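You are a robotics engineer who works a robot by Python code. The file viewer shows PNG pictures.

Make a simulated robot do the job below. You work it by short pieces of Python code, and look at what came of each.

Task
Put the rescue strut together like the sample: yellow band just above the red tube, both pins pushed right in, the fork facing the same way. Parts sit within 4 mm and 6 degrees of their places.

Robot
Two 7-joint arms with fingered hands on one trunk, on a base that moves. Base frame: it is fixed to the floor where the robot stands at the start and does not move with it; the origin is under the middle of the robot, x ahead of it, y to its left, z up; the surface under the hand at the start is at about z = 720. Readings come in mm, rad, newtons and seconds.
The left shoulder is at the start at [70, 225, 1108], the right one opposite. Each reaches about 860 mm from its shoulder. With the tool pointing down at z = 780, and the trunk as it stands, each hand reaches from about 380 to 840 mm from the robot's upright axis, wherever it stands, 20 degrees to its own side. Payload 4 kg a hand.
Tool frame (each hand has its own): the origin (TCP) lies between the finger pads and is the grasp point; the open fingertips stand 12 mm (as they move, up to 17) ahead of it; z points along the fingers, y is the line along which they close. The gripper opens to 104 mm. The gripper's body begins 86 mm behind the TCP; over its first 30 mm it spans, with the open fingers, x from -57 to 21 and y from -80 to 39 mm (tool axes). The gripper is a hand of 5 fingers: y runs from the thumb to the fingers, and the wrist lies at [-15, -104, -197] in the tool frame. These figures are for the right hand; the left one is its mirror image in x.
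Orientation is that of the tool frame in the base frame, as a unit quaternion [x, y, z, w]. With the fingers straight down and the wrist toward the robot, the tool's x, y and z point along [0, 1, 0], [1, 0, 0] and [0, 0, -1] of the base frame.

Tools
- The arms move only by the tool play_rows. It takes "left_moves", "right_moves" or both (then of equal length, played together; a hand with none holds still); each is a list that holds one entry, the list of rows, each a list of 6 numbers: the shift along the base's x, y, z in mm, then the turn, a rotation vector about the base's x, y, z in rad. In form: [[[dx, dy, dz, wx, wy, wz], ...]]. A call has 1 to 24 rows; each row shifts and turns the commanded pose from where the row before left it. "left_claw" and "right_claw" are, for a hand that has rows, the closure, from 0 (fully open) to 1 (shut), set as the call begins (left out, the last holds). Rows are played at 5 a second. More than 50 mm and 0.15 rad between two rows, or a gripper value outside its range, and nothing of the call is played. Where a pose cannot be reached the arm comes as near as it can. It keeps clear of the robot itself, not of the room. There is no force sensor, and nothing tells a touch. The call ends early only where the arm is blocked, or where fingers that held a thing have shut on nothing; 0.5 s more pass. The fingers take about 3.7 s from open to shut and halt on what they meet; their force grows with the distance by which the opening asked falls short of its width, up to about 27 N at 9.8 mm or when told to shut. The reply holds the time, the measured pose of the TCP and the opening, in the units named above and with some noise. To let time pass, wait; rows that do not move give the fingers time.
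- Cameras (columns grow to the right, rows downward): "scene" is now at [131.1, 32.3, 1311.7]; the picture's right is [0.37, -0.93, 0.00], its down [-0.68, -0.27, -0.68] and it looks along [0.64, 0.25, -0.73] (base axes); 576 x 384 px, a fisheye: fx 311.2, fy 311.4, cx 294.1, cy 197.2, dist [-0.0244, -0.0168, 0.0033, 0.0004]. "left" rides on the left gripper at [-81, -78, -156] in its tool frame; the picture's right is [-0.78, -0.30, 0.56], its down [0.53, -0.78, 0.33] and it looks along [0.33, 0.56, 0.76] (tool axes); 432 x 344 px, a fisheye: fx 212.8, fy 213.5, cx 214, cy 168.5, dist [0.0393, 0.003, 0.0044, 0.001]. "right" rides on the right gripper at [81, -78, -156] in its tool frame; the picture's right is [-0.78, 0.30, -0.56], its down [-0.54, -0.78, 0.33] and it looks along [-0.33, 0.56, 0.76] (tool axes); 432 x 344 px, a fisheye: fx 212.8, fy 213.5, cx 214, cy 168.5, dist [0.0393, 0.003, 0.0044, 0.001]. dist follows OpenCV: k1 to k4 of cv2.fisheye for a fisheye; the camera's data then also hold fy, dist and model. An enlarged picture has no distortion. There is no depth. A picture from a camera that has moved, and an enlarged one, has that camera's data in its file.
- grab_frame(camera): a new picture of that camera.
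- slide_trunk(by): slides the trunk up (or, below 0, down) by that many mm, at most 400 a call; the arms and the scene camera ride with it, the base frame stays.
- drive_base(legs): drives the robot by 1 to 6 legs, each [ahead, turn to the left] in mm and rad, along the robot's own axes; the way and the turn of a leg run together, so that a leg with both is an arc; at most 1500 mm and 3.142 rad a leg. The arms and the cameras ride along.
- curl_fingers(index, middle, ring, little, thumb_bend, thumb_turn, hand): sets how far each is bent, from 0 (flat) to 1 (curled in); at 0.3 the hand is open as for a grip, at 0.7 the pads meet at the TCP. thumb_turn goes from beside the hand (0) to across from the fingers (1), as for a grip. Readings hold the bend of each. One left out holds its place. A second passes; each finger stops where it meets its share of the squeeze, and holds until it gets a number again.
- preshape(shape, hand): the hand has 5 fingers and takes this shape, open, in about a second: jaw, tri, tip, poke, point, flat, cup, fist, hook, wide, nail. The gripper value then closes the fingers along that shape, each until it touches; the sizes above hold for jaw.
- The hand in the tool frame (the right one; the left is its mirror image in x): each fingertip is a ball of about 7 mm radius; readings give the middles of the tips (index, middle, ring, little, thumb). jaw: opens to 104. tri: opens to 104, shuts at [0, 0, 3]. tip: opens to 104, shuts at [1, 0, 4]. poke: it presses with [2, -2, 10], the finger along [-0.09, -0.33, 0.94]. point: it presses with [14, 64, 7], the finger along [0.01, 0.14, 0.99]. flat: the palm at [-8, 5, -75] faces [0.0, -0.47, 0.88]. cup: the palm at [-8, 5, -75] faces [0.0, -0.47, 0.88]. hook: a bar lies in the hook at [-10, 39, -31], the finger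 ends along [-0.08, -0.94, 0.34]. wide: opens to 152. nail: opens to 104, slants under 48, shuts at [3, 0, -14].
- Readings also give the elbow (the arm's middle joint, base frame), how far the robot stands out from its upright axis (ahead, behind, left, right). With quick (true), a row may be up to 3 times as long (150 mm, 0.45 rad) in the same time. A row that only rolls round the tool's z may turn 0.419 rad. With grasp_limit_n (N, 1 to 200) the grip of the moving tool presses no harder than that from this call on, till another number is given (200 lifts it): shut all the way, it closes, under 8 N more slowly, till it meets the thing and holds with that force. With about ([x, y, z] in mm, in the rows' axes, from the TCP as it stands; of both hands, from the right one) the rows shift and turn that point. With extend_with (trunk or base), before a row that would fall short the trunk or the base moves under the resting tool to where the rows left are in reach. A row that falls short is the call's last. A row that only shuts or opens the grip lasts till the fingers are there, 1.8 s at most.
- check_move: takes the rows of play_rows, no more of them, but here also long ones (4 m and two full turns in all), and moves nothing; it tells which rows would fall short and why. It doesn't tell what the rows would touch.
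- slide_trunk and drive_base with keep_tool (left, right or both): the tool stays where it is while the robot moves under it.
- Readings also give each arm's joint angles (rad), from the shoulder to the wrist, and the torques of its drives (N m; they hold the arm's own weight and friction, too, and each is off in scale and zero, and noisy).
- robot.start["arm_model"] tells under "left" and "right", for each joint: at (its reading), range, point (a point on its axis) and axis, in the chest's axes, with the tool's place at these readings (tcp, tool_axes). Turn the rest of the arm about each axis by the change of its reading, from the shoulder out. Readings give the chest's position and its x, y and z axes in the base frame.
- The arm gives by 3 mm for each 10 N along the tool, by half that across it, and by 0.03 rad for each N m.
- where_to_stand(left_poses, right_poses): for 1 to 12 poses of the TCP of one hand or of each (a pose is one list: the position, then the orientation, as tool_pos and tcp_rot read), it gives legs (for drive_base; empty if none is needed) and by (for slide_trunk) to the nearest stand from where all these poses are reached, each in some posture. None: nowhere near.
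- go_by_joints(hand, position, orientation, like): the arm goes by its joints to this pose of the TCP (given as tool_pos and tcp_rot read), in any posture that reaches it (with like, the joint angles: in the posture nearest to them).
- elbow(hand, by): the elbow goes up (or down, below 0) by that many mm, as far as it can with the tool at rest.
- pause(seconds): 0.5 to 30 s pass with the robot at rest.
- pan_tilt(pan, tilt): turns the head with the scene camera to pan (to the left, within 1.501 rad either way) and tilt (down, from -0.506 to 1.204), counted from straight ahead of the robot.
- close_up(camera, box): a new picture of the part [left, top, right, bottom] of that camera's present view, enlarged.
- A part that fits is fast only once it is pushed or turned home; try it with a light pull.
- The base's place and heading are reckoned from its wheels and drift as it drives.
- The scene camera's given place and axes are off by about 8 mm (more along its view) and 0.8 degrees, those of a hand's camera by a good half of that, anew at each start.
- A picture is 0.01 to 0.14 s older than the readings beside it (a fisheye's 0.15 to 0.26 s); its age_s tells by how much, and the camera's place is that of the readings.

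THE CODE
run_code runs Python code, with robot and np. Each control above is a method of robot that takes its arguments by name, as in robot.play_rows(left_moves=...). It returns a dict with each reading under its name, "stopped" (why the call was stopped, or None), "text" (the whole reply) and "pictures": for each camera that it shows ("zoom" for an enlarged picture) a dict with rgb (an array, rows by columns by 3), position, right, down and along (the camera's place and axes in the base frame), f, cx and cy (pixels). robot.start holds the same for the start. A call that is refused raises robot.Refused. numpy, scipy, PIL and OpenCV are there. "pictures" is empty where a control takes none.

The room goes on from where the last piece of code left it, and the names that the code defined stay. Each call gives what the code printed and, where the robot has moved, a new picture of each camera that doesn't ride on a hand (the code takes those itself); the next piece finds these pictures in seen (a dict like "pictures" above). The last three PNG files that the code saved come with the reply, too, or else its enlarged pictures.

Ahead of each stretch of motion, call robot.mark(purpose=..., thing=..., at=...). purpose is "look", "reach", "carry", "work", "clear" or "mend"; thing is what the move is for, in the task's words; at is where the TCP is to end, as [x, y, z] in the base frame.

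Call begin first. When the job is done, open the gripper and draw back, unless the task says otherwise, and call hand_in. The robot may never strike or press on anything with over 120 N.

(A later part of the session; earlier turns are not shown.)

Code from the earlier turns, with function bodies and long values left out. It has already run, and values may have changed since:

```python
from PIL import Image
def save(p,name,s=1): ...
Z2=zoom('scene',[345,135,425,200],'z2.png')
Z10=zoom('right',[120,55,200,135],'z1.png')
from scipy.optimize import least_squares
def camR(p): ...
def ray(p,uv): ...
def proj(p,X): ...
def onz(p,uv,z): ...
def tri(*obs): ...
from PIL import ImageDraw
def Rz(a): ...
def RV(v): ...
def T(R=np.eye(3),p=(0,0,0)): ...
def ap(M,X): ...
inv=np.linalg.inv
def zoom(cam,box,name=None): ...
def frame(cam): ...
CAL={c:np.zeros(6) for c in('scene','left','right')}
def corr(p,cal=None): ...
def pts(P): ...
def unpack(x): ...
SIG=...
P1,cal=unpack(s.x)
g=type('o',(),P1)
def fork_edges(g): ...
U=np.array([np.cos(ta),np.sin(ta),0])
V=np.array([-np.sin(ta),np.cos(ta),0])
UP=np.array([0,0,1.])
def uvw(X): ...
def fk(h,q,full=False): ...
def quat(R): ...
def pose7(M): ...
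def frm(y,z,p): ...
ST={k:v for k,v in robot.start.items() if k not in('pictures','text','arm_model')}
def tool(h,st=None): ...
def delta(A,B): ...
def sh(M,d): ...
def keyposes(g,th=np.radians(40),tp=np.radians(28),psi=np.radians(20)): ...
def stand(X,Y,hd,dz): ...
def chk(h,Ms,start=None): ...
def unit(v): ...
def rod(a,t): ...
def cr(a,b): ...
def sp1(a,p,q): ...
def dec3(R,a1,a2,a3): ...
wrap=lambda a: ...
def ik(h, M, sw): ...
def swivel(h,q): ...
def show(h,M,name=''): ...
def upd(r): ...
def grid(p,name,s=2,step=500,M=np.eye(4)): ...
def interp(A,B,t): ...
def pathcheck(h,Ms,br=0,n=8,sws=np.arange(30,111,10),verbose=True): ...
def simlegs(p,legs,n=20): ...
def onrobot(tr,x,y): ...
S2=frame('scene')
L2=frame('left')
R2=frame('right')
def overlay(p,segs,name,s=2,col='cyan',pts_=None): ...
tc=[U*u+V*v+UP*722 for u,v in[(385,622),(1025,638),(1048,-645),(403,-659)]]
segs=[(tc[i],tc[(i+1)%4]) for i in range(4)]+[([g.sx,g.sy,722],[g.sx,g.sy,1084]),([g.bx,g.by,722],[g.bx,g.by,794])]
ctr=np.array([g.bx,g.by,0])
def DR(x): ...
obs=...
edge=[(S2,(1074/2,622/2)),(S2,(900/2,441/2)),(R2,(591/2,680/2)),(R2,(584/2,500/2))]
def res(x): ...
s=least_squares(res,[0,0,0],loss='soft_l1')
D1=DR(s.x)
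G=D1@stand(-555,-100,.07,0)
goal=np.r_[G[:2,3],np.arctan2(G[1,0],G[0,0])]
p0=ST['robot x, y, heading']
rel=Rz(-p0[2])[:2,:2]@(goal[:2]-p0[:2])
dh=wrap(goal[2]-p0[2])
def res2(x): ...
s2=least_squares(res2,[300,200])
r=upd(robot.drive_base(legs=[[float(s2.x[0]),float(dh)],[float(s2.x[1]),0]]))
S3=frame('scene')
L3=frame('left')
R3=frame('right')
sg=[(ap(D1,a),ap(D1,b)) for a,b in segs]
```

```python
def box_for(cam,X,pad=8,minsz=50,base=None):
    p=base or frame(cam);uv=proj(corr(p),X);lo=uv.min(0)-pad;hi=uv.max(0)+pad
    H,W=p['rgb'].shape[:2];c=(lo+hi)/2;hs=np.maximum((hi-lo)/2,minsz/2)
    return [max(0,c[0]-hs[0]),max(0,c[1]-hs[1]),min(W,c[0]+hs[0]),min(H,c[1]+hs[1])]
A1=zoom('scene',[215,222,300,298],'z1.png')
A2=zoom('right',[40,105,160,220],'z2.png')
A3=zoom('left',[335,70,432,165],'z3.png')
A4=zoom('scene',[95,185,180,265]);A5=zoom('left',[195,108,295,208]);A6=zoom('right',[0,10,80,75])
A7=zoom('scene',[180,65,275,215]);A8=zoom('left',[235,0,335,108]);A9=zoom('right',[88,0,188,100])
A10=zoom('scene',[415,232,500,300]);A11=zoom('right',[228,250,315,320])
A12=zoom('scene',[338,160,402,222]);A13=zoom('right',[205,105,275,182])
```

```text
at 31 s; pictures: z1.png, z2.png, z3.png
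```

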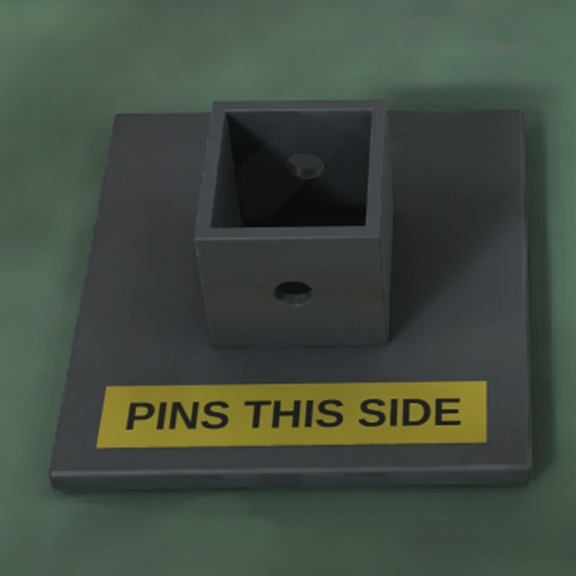

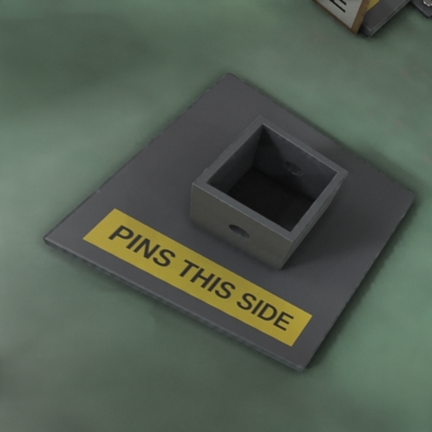

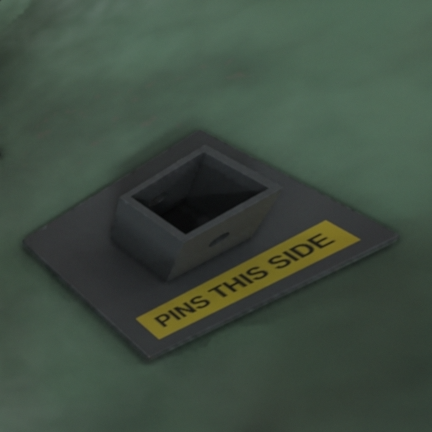

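```python
save(A4,'z1.png');save(A5,'z2.png');save(A7,'z3.png')
```

```text
at 31 s; pictures: z1.png, z2.png, z3.png
```

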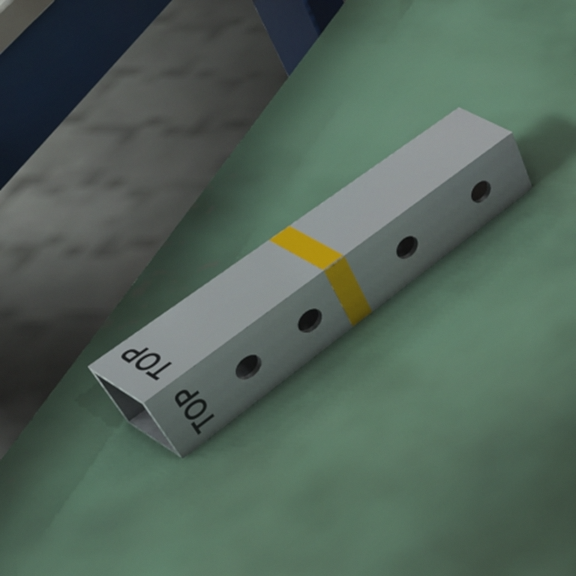

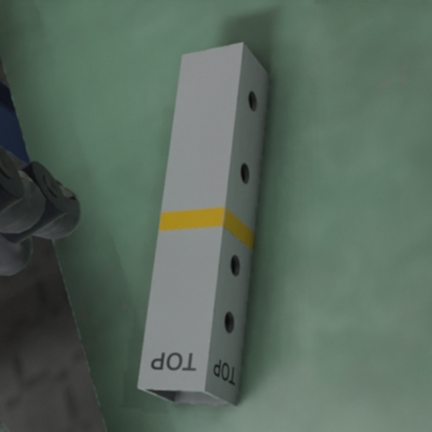

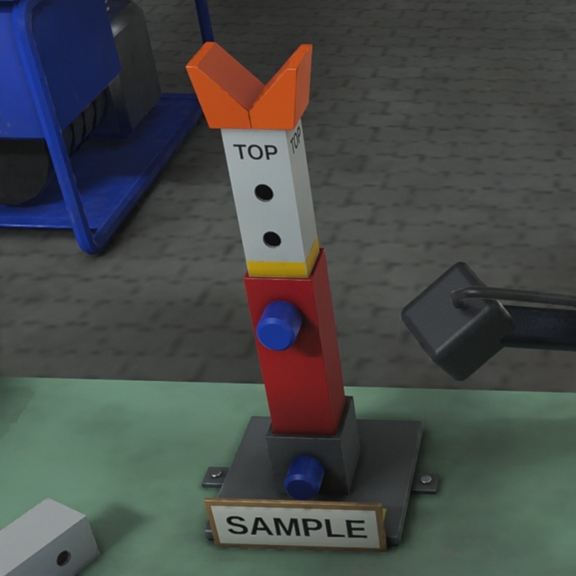

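```python
save(A10,'z1.png');save(A11,'z2.png');save(A12,'z3.png')
```

```text
at 31 s; pictures: z1.png, z2.png, z3.png
```

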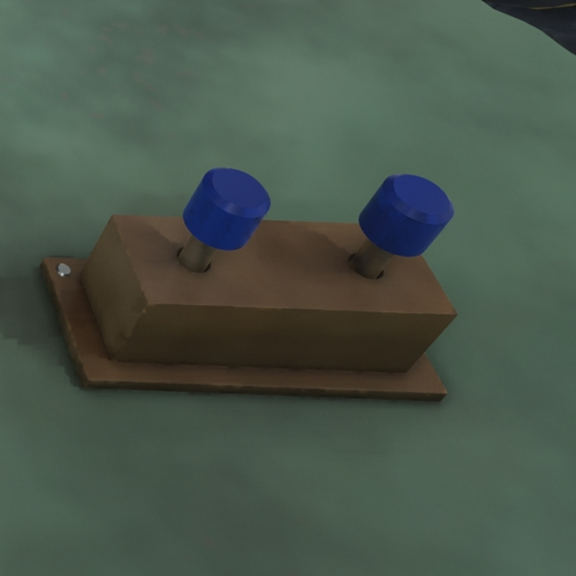

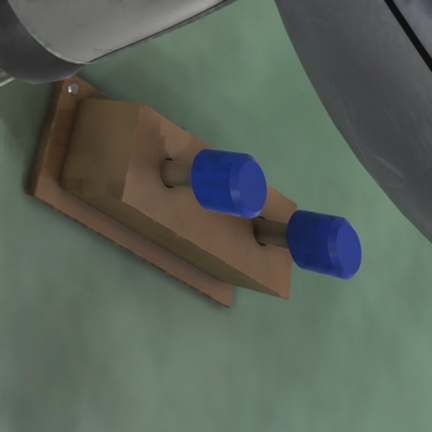

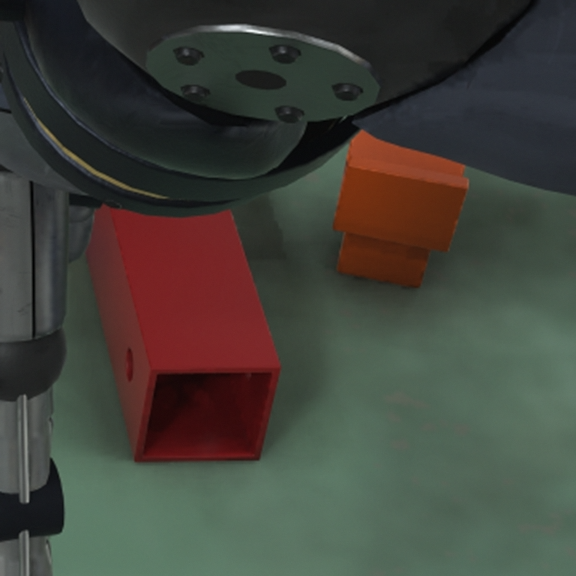

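```python
def pts2(P):
    g=type('o',(),P)
    B=T(Rz(g.ba),[g.bx,g.by,g.zt]);Sm=T(Rz(g.sa),[g.sx,g.sy,g.zt]);Rd=T(Rz(g.ra),[g.rx,g.ry,g.zt]);I=T(Rz(g.ia),[g.ix,g.iy,g.zt]);F=T(Rz(g.fa),[g.fx,g.fy,g.zt]);E=T(p=[0,0,g.zt])
    o=[]
    def a(M,X,*obs):
        for p,uv in obs:o.append((ap(M,X),p,uv))
    a(B,[g.so,-g.so,g.hs],(A1,(194,239)),(A2,(191,183)),(A3,(186,241)))
    a(B,[g.so,g.so,g.hs],(A1,(380,237)),(A2,(293,243)),(A3,(281,187)))
    a(B,[-g.so,g.so,g.hs],(A1,(387,100)),(A2,(349,173)),(A3,(205,145)))
    a(B,[-g.so,-g.so,g.hs],(A1,(212,101)),(A2,(261,115)),(A3,(118,196)))
    a(B,[g.si,-g.si,g.hs],(A1,(210,228)),(A2,(205,182)),(A3,(186,234)))
    a(B,[g.si,g.si,g.hs],(A1,(366,226)),(A2,(290,231)),(A3,(269,188)))
    a(B,[-g.si,g.si,g.hs],(A1,(372,110)),(A2,(337,173)),(A3,(205,151)))
    a(B,[-g.si,-g.si,g.hs],(A1,(225,111)),(A2,(263,124)),(A3,(130,195)))
    a(B,[g.so,0,g.hh],(A1,(293,294)),(A2,(238.5,230.5)),(A3,(219,239)))
    a(B,[g.so,g.so,g.pt],(A1,(389,345)),(A2,(281,269)))
    a(B,[g.so,-g.so,g.pt],(A1,(212,347)),(A3,(167,281)))
    a(B,[g.l1,-g.lw,g.pt],(A1,(96,449)),(A2,(82,238)),(A3,(158,340)))
    a(B,[g.l1,g.lw,g.pt],(A1,(487,443)),(A2,(291,346)),(A3,(362,239)))
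    a(B,[g.l0,g.lw,g.pt],(A1,(487,380)),(A2,(312,315)),(A3,(327,219)),(Z2,(114,238)),(Z10,(158,113)))
    a(B,[g.l0,-g.lw,g.pt],(A1,(106,386)),(A2,(114,208)),(A3,(135,319)))
    o[:]=[t for t in o if t[1] is not Z2 and t[1] is not Z10]
    a(I,[g.IL/2,g.IW/2,g.IW],(A4,(143,402)),(A5,(204,392)))
    a(I,[g.IL/2,-g.IW/2,g.IW],(A4,(88,368)),(A5,(137,388)))
    a(I,[g.IL/2,g.IW/2,0],(A4,(181,459)),(A5,(238,405)))
    a(I,[-g.IL/2,g.IW/2,g.IW],(A4,(512,133)),(A5,(244,42)),(A7,(86,517)))
    a(I,[-g.IL/2,-g.IW/2,g.IW],(A4,(461,107)),(A5,(182,54)),(A7,(49,498)))
    a(I,[-g.IL/2,g.IW/2,0],(A4,(532,185)),(A5,(268,73)),(A7,(100,554)))
    for k,uv,uv2 in zip((g.ih1,g.ih2,g.ih3,g.ih4),[(480.5,191.5),(406.5,247),(309.5,320.5),(248,367)],[(252,101),(245,173),(235,265),(229,322)]): a(I,[-g.IL/2+k,g.IW/2,g.IW/2],(A4,uv),(A5,uv2))
    a(I,[-g.IL/2+g.yb,g.IW/2,g.IW],(A4,(334,263)),(A5,(224,217)))
    a(Sm,[g.RW/2,-g.RW/2,g.pt+g.RL],(A7,(244,279)))
    a(Sm,[g.RW/2,g.RW/2,g.pt+g.RL],(A7,(313,280)))
    a(Sm,[-g.RW/2,g.RW/2,g.pt+g.RL],(A7,(326,248)))
    a(Sm,[-g.so,g.so,g.hs],(A7,(353,396)))
    a(Rd,[g.RL/2,-g.RW/2,g.RW],(A12,(151,371)))
    a(Rd,[g.RL/2,g.RW/2,g.RW],(A12,(280,368)))
    a(Rd,[g.RL/2,g.RW/2,0],(A12,(260,460)))
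    a(Rd,[g.RL/2,-g.RW/2,0],(A12,(135,462)))
    a(Rd,[g.RL/2-g.e1,-g.RW/2,g.RW/2],(A12,(129.5,364)))
    a(F,[g.fg,g.fg,0],(A12,(420,287)));a(F,[g.fg,-g.fg,0],(A12,(337,274)))
    a(F,[g.fs,g.fw,g.fc],(A12,(449,251)));a(F,[g.fs,-g.fw,g.fc],(A12,(333,231)));a(F,[g.ft,g.fw,g.fh],(A12,(469,183)))
    a(E,[g.p1x,g.p1y,g.ph],(A10,(420,194)),(A11,(348,251)))
    a(E,[g.p2x,g.p2y,g.ph],(A10,(237,188)),(A11,(252,186)))
    a(E,[g.p1x,g.p1y,g.rh],(A10,(366,266)),(A11,(260,231)))
    a(E,[g.p2x,g.p2y,g.rh],(A10,(194,259)),(A11,(169,173)))
    return o
P1.update(l0=50,l1=72,lw=65);keys=list(P1);CAMS=('scene','left','right')
def D6(x): return T(p=ctr+UP*722+x[:3])@T(RV(x[3:]))@T(p=-ctr-UP*722)
def unpack(x):
    n=len(keys);return dict(zip(keys,x)),dict(zip(CAMS,x[n:n+18].reshape(3,6))),x[n+18:n+24],dict(zip(CAMS,x[n+24:].reshape(3,6)))
def res(x):
    P,cal,d,e=unpack(x);r=[];cc={};D=D6(d);cal1={c:cal[c]+e[c] for c in cal}
    for X,p,uv in pts(P):
        if id(p) not in cc: cc[id(p)]=corr(p,cal1)
        r+=list(proj(cc[id(p)],X)[0]-uv)
    for X,p,uv in pts2(P):
        if id(p) not in cc: cc[id(p)]=corr(p,cal)
        r+=list(proj(cc[id(p)],ap(D,X))[0]-uv)
    for c in cal: r+=list(cal[c]/SIG[c])+list(e[c]/np.array([.5,.5,.5,.001,.001,.001]))
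    r+=[(P['zt']-720)/5,d[2]/.5,d[3]/.001,d[4]/.001]
    return np.array(r)
x0=np.r_[list(P1.values()),np.concatenate([CAL[c] for c in CAMS]),[85,-50,0,0,0,.05],np.zeros(18)]
s=least_squares(res,x0,x_scale='jac');s=least_squares(res,s.x,loss='soft_l1',x_scale='jac')
P2,cal,d,e=unpack(s.x)
sd=np.sqrt(np.diag(np.linalg.pinv(s.jac.T@s.jac)))
print(', '.join('%s %.3f(%.1f)'%(k,v,e_) for (k,v),e_ in zip(P2.items(),sd)))
for c in cal: print(c,cal[c][:3],np.degrees(cal[c][3:]),e[c][:3],np.degrees(e[c][3:]))
print(d[:3],np.degrees(d[3:]))
r=s.fun[:-40].reshape(-1,2);print(np.sqrt((r**2).mean()))
for (X,p,uv),e_ in zip(pts(P2)+pts2(P2),r):
    if np.abs(e_).max()>2.5: print(p['cam'],uv,e_)
```

```text
zt 725.824(6.3), bx 830.614(6.3), by 41.667(3.3), ba 0.351(0.0), pa 78.065(0.7), pt 11.241(0.3), so 29.747(0.3), si 25.373(0.2), hs 70.102(0.7), hh 40.766(0.6), sx 608.124(4.6), sy -147.412(3.4), sa 0.292(0.0), rx 503.391(3.7), ry 199.724(2.5), ra 0.355(0.0), RL 196.583(1.7), RW 48.420(0.5), e1 29.616(0.6), e2 29.354(0.5), ix 850.111(6.7), iy -311.769(4.9), ia -0.188(0.0), IL 217.447(1.9), IW 41.495(0.4), fx 443.261(3.4), fy 287.907(2.8), fa 0.008(0.0), fw 23.356(0.2), ft 34.856(0.3), fi 28.718(0.3), fh 68.628(0.7), fv 40.174(0.6), fs 27.227(0.3), fc 29.762(0.5), fg 16.934(0.2), p1x 729.976(5.8), p1y 545.114(4.8), p2x 752.183(5.9), p2y 469.951(4.4), ph 109.890(1.1), rh 56.770(0.7), ih1 29.949(0.5), ih2 79.297(0.8), ih3 138.378(1.3), ih4 172.912(1.6), yb 115.548(1.1), l0 44.886(0.5), l1 68.911(0.7), lw 64.295(0.6)
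scene [-8.64  6.34 10.17] [ 0.4  -0.07 -0.64] [-0.15  0.04 -1.66] [ 0.03 -0.02 -0.02]
left [-0.77  0.04  7.27] [0.17 0.3  0.34] [-1.95 -0.3   0.07] [ 0.02 -0.05 -0.08]
right [-4.99 -0.88 -4.06] [0.36 0.34 0.2 ] [0.11 0.22 0.25] [-0.01  0.03  0.04]
[ 82.58 -56.18   1.97] [-0.03  0.3   2.72]
0.9553663839124424
scene (112, 432) [ 2.97 -2.2 ]
right (85, 285) [ 3.72 -1.71]
right (202, 244) [0.16 3.71]
scene (88, 467) [ 3.11 -0.57]
right (164, 236) [-3.18 -0.06]
left (402, 290) [-3.34  0.62]
right (306, 177) [-2.64  0.55]
left (281, 187) [ 2.58 -0.31]
right (281, 269) [-3.22  1.43]
scene (469, 183) [-0.71  3.96]
at 31 s; pictures: none, as the robot has not moved
```

```python
def mkres(es,ds):
    def res(x):
        P,cal,d,e=unpack(x);r=[];cc={};D=D6(d);cal1={c:cal[c]+e[c] for c in cal}
        for X,p,uv in pts(P):
            if id(p) not in cc: cc[id(p)]=corr(p,cal1)
            r+=list(proj(cc[id(p)],X)[0]-uv)
        for X,p,uv in pts2(P):
            if id(p) not in cc: cc[id(p)]=corr(p,cal)
            r+=list(proj(cc[id(p)],ap(D,X))[0]-uv)
        for c,k in zip(cal,es): r+=list(cal[c]/SIG[c])+list(e[c]/np.array([.5,.5,.5,.001,.001,.001])/k)
        r+=[(P['zt']-720)/5,d[2]/.5/ds,d[3]/.001/ds,d[4]/.001/ds]
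        return np.array(r)
    return res
for es,ds in(((10,1,1),1),((10,10,10),1)):
    s_=least_squares(mkres(es,ds),s.x,loss='soft_l1',f_scale=1.5,x_scale='jac',max_nfev=25)
    P_,cal_,d_,e_=unpack(s_.x);print(es,s_.cost,np.sqrt((s_.fun[:-40]**2).mean()))
    print(', '.join('%s %.2f'%(k,v) for (k,v) in P_.items()))
    for c in cal_: print(c,cal_[c][:3],np.degrees(cal_[c][3:]),e_[c][:3],np.degrees(e_[c][3:]))
    print(d_[:3],np.degrees(d_[3:]),ap(D6(d_),[P_['bx'],P_['by'],P_['zt']]))
H1=zoom('right',[175,125,290,295],'z1.png');H2=zoom('scene',[305,190,360,245],'z2.png');H3=zoom('scene',[25,145,100,235],'z3.png')
```

```text
(10, 1, 1) 172.72009042881112 0.9582190474827337
zt 721.79, bx 836.51, by 38.29, ba 0.36, pa 79.21, pt 11.50, so 30.18, si 25.76, hs 71.26, hh 41.49, sx 611.61, sy -154.61, sa 0.30, rx 503.95, ry 197.19, ra 0.36, RL 199.48, RW 49.14, e1 30.05, e2 29.85, ix 857.87, iy -320.26, ia -0.18, IL 220.69, IW 42.11, fx 442.57, fy 286.43, fa 0.01, fw 23.70, ft 35.35, fi 29.12, fh 69.64, fv 40.74, fs 27.64, fc 30.12, fg 17.19, p1x 732.23, p1y 548.66, p2x 755.12, p2y 472.45, ph 111.83, rh 57.95, ih1 30.38, ih2 80.48, ih3 140.46, ih4 175.51, yb 117.30, l0 45.51, l1 69.89, lw 65.27
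scene [-1.04  2.1   5.98] [ 0.11 -0.3  -0.72] [-2.89  6.07 -5.27] [ 0.35  0.   -0.11]
left [-1.23 -0.6   4.8 ] [0.03 0.27 0.17] [-1.58 -0.21 -0.27] [ 0.02 -0.05 -0.11]
right [ 0.42  1.56 -3.04] [0.54 0.22 0.07] [0.22 0.32 0.05] [-0.01  0.04  0.03]
[ 72.62 -50.54   1.2 ] [-0.04  0.05  2.69] [909.14 -12.24 722.98]
(10, 10, 10) 156.77060238464566 0.934353676197048
zt 720.53, bx 841.42, by 37.25, ba 0.36, pa 79.66, pt 11.65, so 30.32, si 25.87, hs 71.76, hh 41.79, sx 615.00, sy -156.71, sa 0.30, rx 506.84, ry 197.00, ra 0.36, RL 200.54, RW 49.46, e1 30.13, e2 29.99, ix 862.81, iy -323.15, ia -0.18, IL 221.81, IW 42.37, fx 445.14, fy 286.77, fa 0.01, fw 23.86, ft 35.60, fi 29.33, fh 70.00, fv 40.96, fs 27.78, fc 30.31, fg 17.29, p1x 736.41, p1y 550.48, p2x 759.37, p2y 473.78, ph 112.66, rh 58.49, ih1 30.57, ih2 80.90, ih3 141.16, ih4 176.38, yb 117.88, l0 45.78, l1 70.25, lw 65.55
scene [-0.99  3.93  2.02] [ 0.06 -0.24 -0.72] [-1.54  3.07 -2.55] [ 0.43 -0.07 -0.11]
left [-0.43 -1.03  2.94] [-0.27  0.2   0.4 ] [-4.31 -2.31  1.12] [ 0.29 -0.05 -0.33]
right [ 0.52  0.35 -3.14] [-0.01  0.02 -0.12] [1.84 0.7  1.1 ] [0.63 0.3  0.27]
[ 69.66 -48.54   0.02] [-0.01  0.02  2.65] [911.14 -11.05 720.55]
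at 31 s; pictures: z1.png, z2.png, z3.png
```

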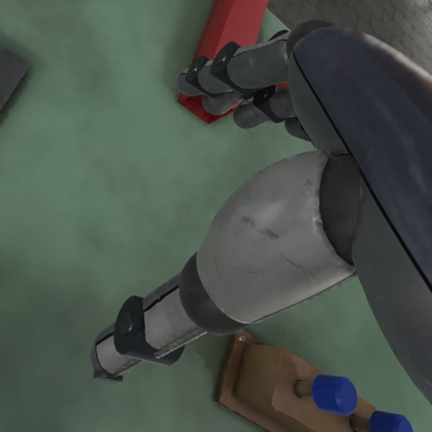

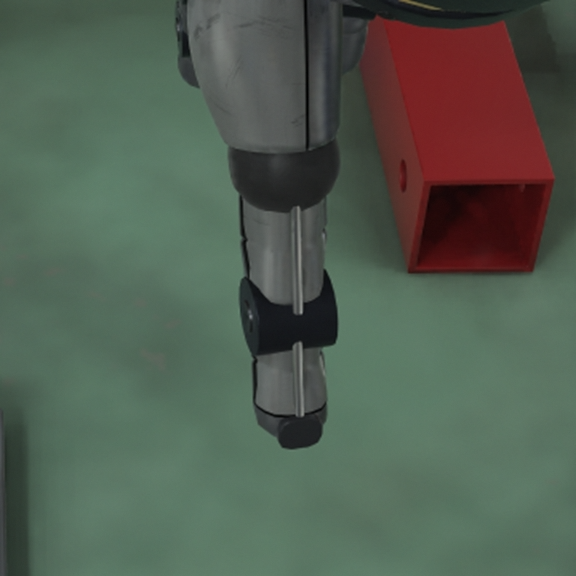

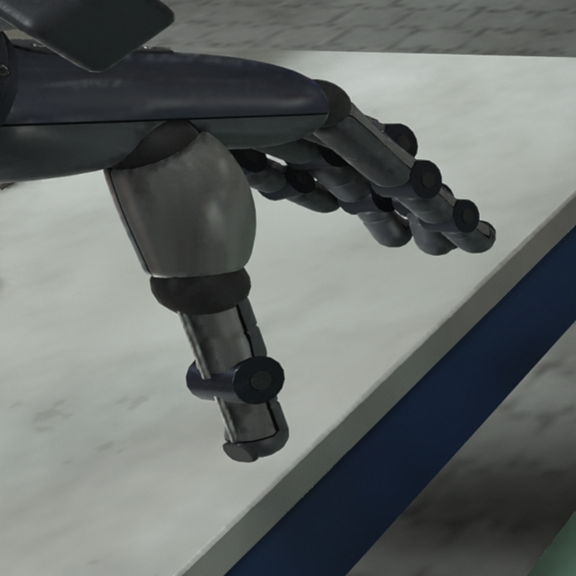

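```python
CAL.update({k:v.copy() for k,v in cal_.items()});P2=dict(P_);D2=D6(d_)
H4=zoom('left',[142,125,262,295])
def tips(h): return ap(tool(h),ST[h+'_fingertips'])
def drawtips(p,hs,s=2):
    im=Image.fromarray(p['rgb'].astype(np.uint8));im=im.resize((int(im.width*s),int(im.height*s)),Image.LANCZOS);d=ImageDraw.Draw(im)
    for c,col in((corr(p),'cyan'),(p,'red')):
      for h in hs:
        for X in tips(h):
            n=unit(X-c['position']);a=unit(np.cross(n,[1,0.1,0]));b=np.cross(n,a);t=np.linspace(0,2*np.pi,30)
            uv=(proj(c,X+7*(np.outer(np.cos(t),a)+np.outer(np.sin(t),b)))+.5)*s-.5;d.line([tuple(q) for q in uv],fill=col)
    return im
def side(ims,name):
    W=sum(i.width for i in ims);H=max(i.height for i in ims);o=Image.new('RGB',(W,H));x=0
    for i in ims:o.paste(i,(x,0));x+=i.width
    o.save(name)
H1a=zoom('right',[210,130,270,190]);H1b=zoom('right',[172,240,222,290]);H4a=zoom('left',[160,130,220,190]);H4b=zoom('left',[212,240,262,290])
side([drawtips(H1a,['right'],1.5),drawtips(H1b,['right'],1.5)],'z1.png');side([drawtips(H4a,['left'],1.5),drawtips(H4b,['left'],1.5)],'z2.png');side([drawtips(H2,['right'],1),drawtips(H3,['left'],1)],'z3.png')
for p in(R3,A2,A11,H1,H1a): print(p['position'],p['along']*100,ap(inv(tool('right')),p['position']))
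for p in(S3,A1,H2): print(p['position'],p['along']*100)
```

```text
[1035.8   98.5 1132.7] [-64.54   7.89 -75.97] [  81.49  -77.46 -156.66]
[1035.8   98.5 1132.7] [-64.54   7.89 -75.97] [  81.49  -77.46 -156.66]
[1035.8   98.5 1132.7] [-64.54   7.89 -75.97] [  81.49  -77.46 -156.66]
[1035.8   98.5 1132.7] [-64.54   7.89 -75.97] [  81.49  -77.46 -156.66]
[1035.8   98.5 1132.7] [-64.54   7.89 -75.97] [  81.49  -77.46 -156.66]
[1292.3  228.2 1320.7] [-70.23 -27.15 -65.81]
[1292.3  228.2 1320.7] [-70.23 -27.15 -65.81]
[1292.3  228.2 1320.7] [-70.23 -27.15 -65.81]
at 31 s; pictures: z1.png, z2.png, z3.png
```

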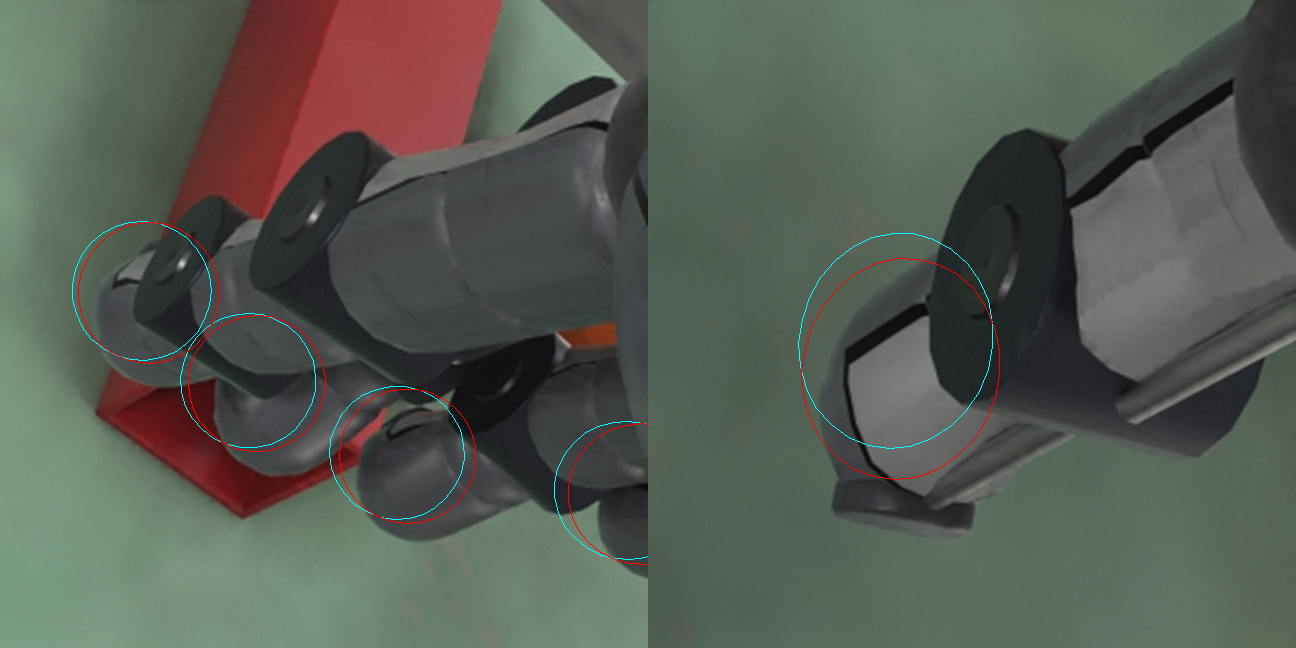

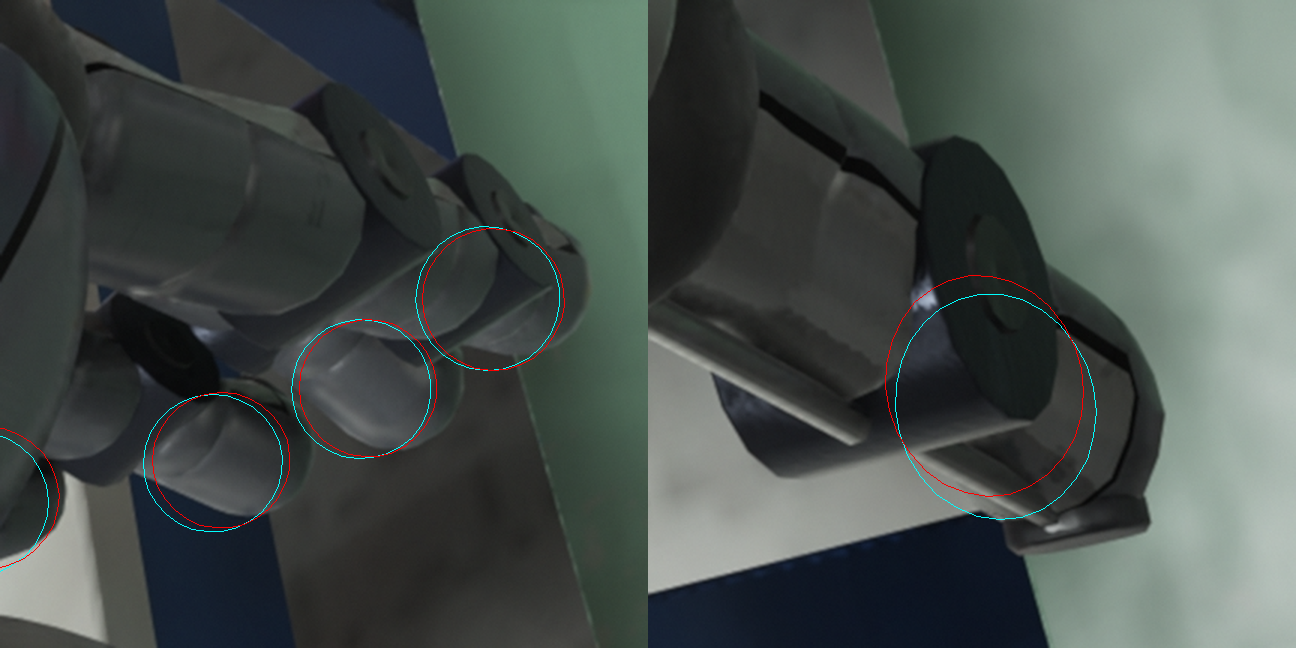

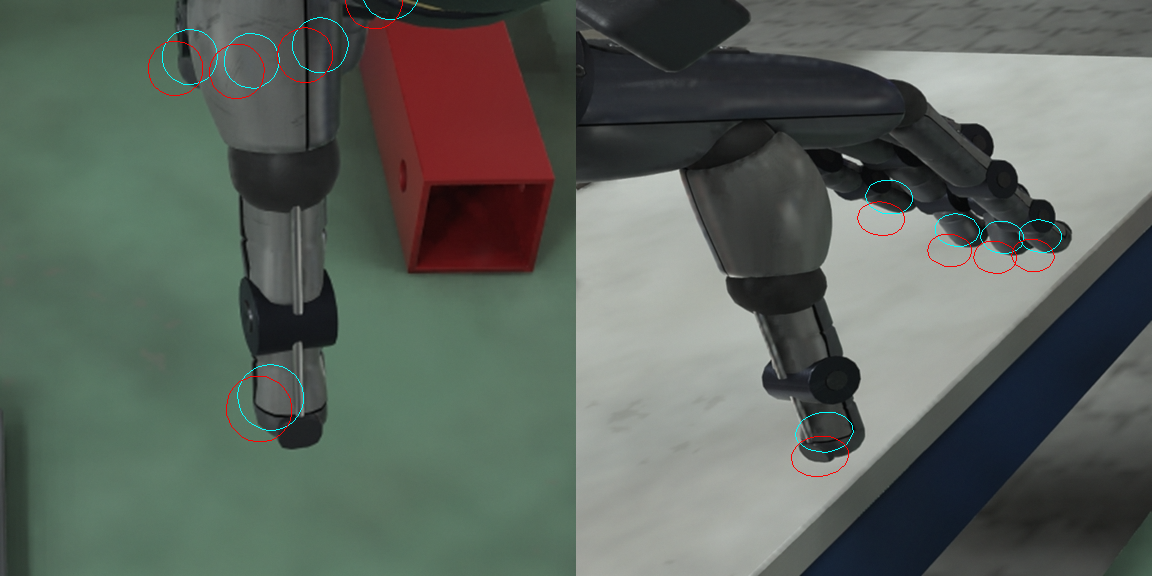

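```python
TL=tool('left')
def ontoolx(p,uv,x):
    o,d=ray(corr(p),np.array(uv)-[8,2]);o=ap(inv(TL),o);d=TL[:3,:3].T@d;return o+d*(x-o[0])/d[0]
for n,uv,x in[('tip',(474,237),-6),('dip',(465,215),-15),('pip',(425,178),-17),('mcp',(325,105),-10),('ip',(259,380),-10),('tmcp',(200,280),-3),('cmc',(160,160),-6),('back',(150,52),0),('wr',(5,115),-5)]: print(n,ontoolx(H3,uv,x))

class Prob:
    def __init__(s): s.P={};s.mu={};s.sig={};s.blocks={}
    def add(s,n,v,sig,mu=None):
        v=np.atleast_1d(np.array(v,float));s.P[n]=v.copy();s.mu[n]=v.copy() if mu is None else np.array(mu,float)*np.ones_like(v);s.sig[n]=np.ones_like(v)*sig
    def solve(s,free=None,it=4,only=None):
        bl={k:b for k,b in s.blocks.items() if (only is None or only(k))}
        if free is None: free=[n for n in s.P if any(n in b[0] for b in bl.values())]
        off={};N=0
        for n in free: off[n]=N;N+=len(s.P[n])
        for _ in range(it):
            H=np.zeros((N,N));gv=np.zeros(N)
            for n in free:
                i=np.arange(off[n],off[n]+len(s.P[n]));H[i,i]+=1/s.sig[n]**2;gv[i]+=(s.P[n]-s.mu[n])/s.sig[n]**2
            for k,(deps,fn,w,c) in bl.items():
                dd=[n for n in dict.fromkeys(deps) if n in off]
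                if not dd: continue
                r=fn(s.P)
                if not len(r): continue
                J=[];idx=[]
                for n in dd:
                    for j in range(len(s.P[n])):
                        s.P[n][j]+=1e-5;J.append((fn(s.P)-r)/1e-5);s.P[n][j]-=1e-5;idx.append(off[n]+j)
                J=np.array(J).T;W=w**2/(1+(r/c)**2)
                H[np.ix_(idx,idx)]+=J.T@(J*W[:,None]);gv[idx]+=J.T@(W*r)
            dx=-np.linalg.solve(H,gv)
            for n in free: s.P[n]+=dx[off[n]:off[n]+len(s.P[n])]
        C=inv(H);s.C=C;s.off=off;s.sd={n:np.sqrt(np.diag(C)[off[n]:off[n]+len(s.P[n])]) for n in free}
def rv(v):
    t=np.sqrt(v[0]*v[0]+v[1]*v[1]+v[2]*v[2]);return np.eye(3) if t<1e-14 else rod(np.asarray(v)/t,t)
def X6(x): return T(rv(x[3:]),x[:3])
def seg(a,b,n,m=.08):
    a=np.array(a,float);b=np.array(b,float);t=np.linspace(m,1-m,n)[:,None];return np.c_[a+(b-a)*t,np.tile(unit(b-a),(n,1))]
def circ(c,e1,e2,r,n):
    t=np.arange(n)[:,None]*2*np.pi/n;e1=np.array(e1);e2=np.array(e2);return np.c_[np.array(c)+r*(np.cos(t)*e1+np.sin(t)*e2),-np.sin(t)*e1+np.cos(t)*e2]
def sq(h,z,n,hy=None):
    hy=h if hy is None else hy
    c=[(h,hy,z),(-h,hy,z),(-h,-hy,z),(h,-hy,z)];return [seg(c[i],c[(i+1)%4],n) for i in range(4)]
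def boxp(lo,hi): return np.array([[1,0,0,hi[0]],[0,1,0,hi[1]],[0,0,1,hi[2]],[-1,0,0,-lo[0]],[0,-1,0,-lo[1]],[0,0,-1,-lo[2]]],float)
def walls(o,i,z0,z1): return [boxp((i,-o,z0),(o,o,z1)),boxp((-o,-o,z0),(-i,o,z1)),boxp((-o,i,z0),(o,o,z1)),boxp((-o,-o,z0),(o,-i,z1))]
def cylp(r,z0,z1): return np.array([[np.cos(t),np.sin(t),0,r*.98] for t in np.arange(24)*np.pi/12]+[[0,0,1,z1],[0,0,-1,-z0]])
EX,EY,EZ=np.eye(3)
def m_base(d,c):
    so,si,hs,hh,hr,pt,l0,l1,lw=d
    S=sq(so,hs,8)+sq(si,hs,8)+[seg((a*so,b*so,pt),(a*so,b*so,hs),6) for a in(1,-1) for b in(1,-1)]+[circ((a*so,0,hh),EY,EZ,hr,12) for a in(1,-1)]
    S+=[seg((l,-lw,pt),(l,lw,pt),12) for l in(l0,l1)]+[seg((l0,a*lw,pt),(l1,a*lw,pt),4) for a in(1,-1)]
    return np.vstack(S)
o_base=lambda d:walls(d[0],d[1],0,d[2])+[boxp((-80,-80,0),(80,80,d[5]))]
def m_tube(o,i,L,hr,holes):
    return sq(o,0,7)+sq(o,L,7)+sq(i,0,6)+sq(i,L,6)+[seg((a*o,b*o,0),(a*o,b*o,L),22,.02) for a in(1,-1) for b in(1,-1)]+[circ((a*o,0,h),EY,EZ,hr,12) for a in(1,-1) for h in holes]
def m_red(d,c): return np.vstack(m_tube(d[0],d[1],d[2],d[3],[d[4],d[2]-d[5]]))
def m_inner(d,c): return np.vstack(m_tube(d[0],d[1],d[2],d[3],d[4:8])+sq(d[0],d[8],5)+sq(d[0],d[9],5))
o_tube=lambda d:walls(d[0],d[1],0,d[2])
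def m_pin(d,c):
    kr,kl,kc,sr,sl,tl,tr=d;S=[];a=np.arctan2(c[1],c[0]);D=np.hypot(c[0],c[1])
    for r,z0,z1,n in((kr,-kl+kc,0,8),(sr,0,sl-tl,18)):
        for s_ in(1,-1):
            t=a+s_*np.arccos(min(r/D,1));S.append(seg((r*np.cos(t),r*np.sin(t),z0),(r*np.cos(t),r*np.sin(t),z1),n))
    S+=[circ((0,0,0),EX,EY,kr,24),circ((0,0,-kl+kc),EX,EY,kr,24),circ((0,0,-kl),EX,EY,kr-kc,20)]
    return np.vstack(S)
o_pin=lambda d:[cylp(d[0],-d[1]+d[2],0),cylp(d[0]-d[2],-d[1],0),cylp(d[3],0,d[4]-d[5])]
def m_fork(d,c):
    fw,ft,fi,fh,fv,fs,fc,fg=d
    prof=[(-fs,fc),(-ft,fh),(-fi,fh),(0,fv),(fi,fh),(ft,fh),(fs,fc)];S=[]
    for i,(x,z) in enumerate(prof):
        x2,z2=prof[(i+1)%7];S.append(seg((x,-fw,z),(x,fw,z),7))
        for s_ in(-1,1):S.append(seg((x,s_*fw,z),(x2,s_*fw,z2),2 if i in(1,4) else 7,.2 if i in(1,4) else .08))
    S+=sq(fg,0,7)+[seg((a*fg,b*fg,0),(a*fg,b*fg,fc),7) for a in(1,-1) for b in(1,-1)]
    return np.vstack(S)
from scipy.spatial import ConvexHull
def o_fork(d):
    fw,ft,fi,fh,fv,fs,fc,fg=d;O=[boxp((-fg,-fg,0),(fg,fg,fc+1))]
    for s_ in(1,-1):
        e=ConvexHull([(s_*x,y,z) for x,z in[(fs,fc),(ft,fh),(fi,fh),(-1,fv-1),(-1,fc)] for y in(fw,-fw)]).equations;O.append(np.c_[e[:,:3],-e[:,3]])
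    return O
MOD=dict(base=(m_base,o_base),red=(m_red,o_tube),inner=(m_inner,o_tube),pin=(m_pin,o_pin),fork=(m_fork,o_fork))
COL=dict(red=lambda c:(c[...,0]>1.5*c[...,1]+5),fork=lambda c:(c[...,0]>1.4*c[...,1]+5))
def hit(planes,c,X,eps=.35):
    n=planes[:,:3];d=planes[:,3]-eps;den=(X-c)@n.T;num=(d-n@c)[None,:]
    with np.errstate(divide='ignore',invalid='ignore'): t=num/den
    t0=np.where(den<0,t,-np.inf).max(1);t1=np.where(den>0,t,np.inf).min(1)
    return np.maximum(t0,0)<np.minimum(t1,1)
```

```text
tip [-6.   59.23  3.01]
dip [-15.    52.17 -13.36]
pip [-17.    43.83 -37.14]
mcp [-10.    32.59 -76.4 ]
ip [-10.   -52.85 -19.07]
tmcp [ -3.   -39.32 -52.17]
cmc [ -6.   -25.41 -89.81]
back [   0.      0.48 -114.08]
wr [  -5.    -50.56 -120.71]
at 31 s; pictures: none, as the robot has not moved
```

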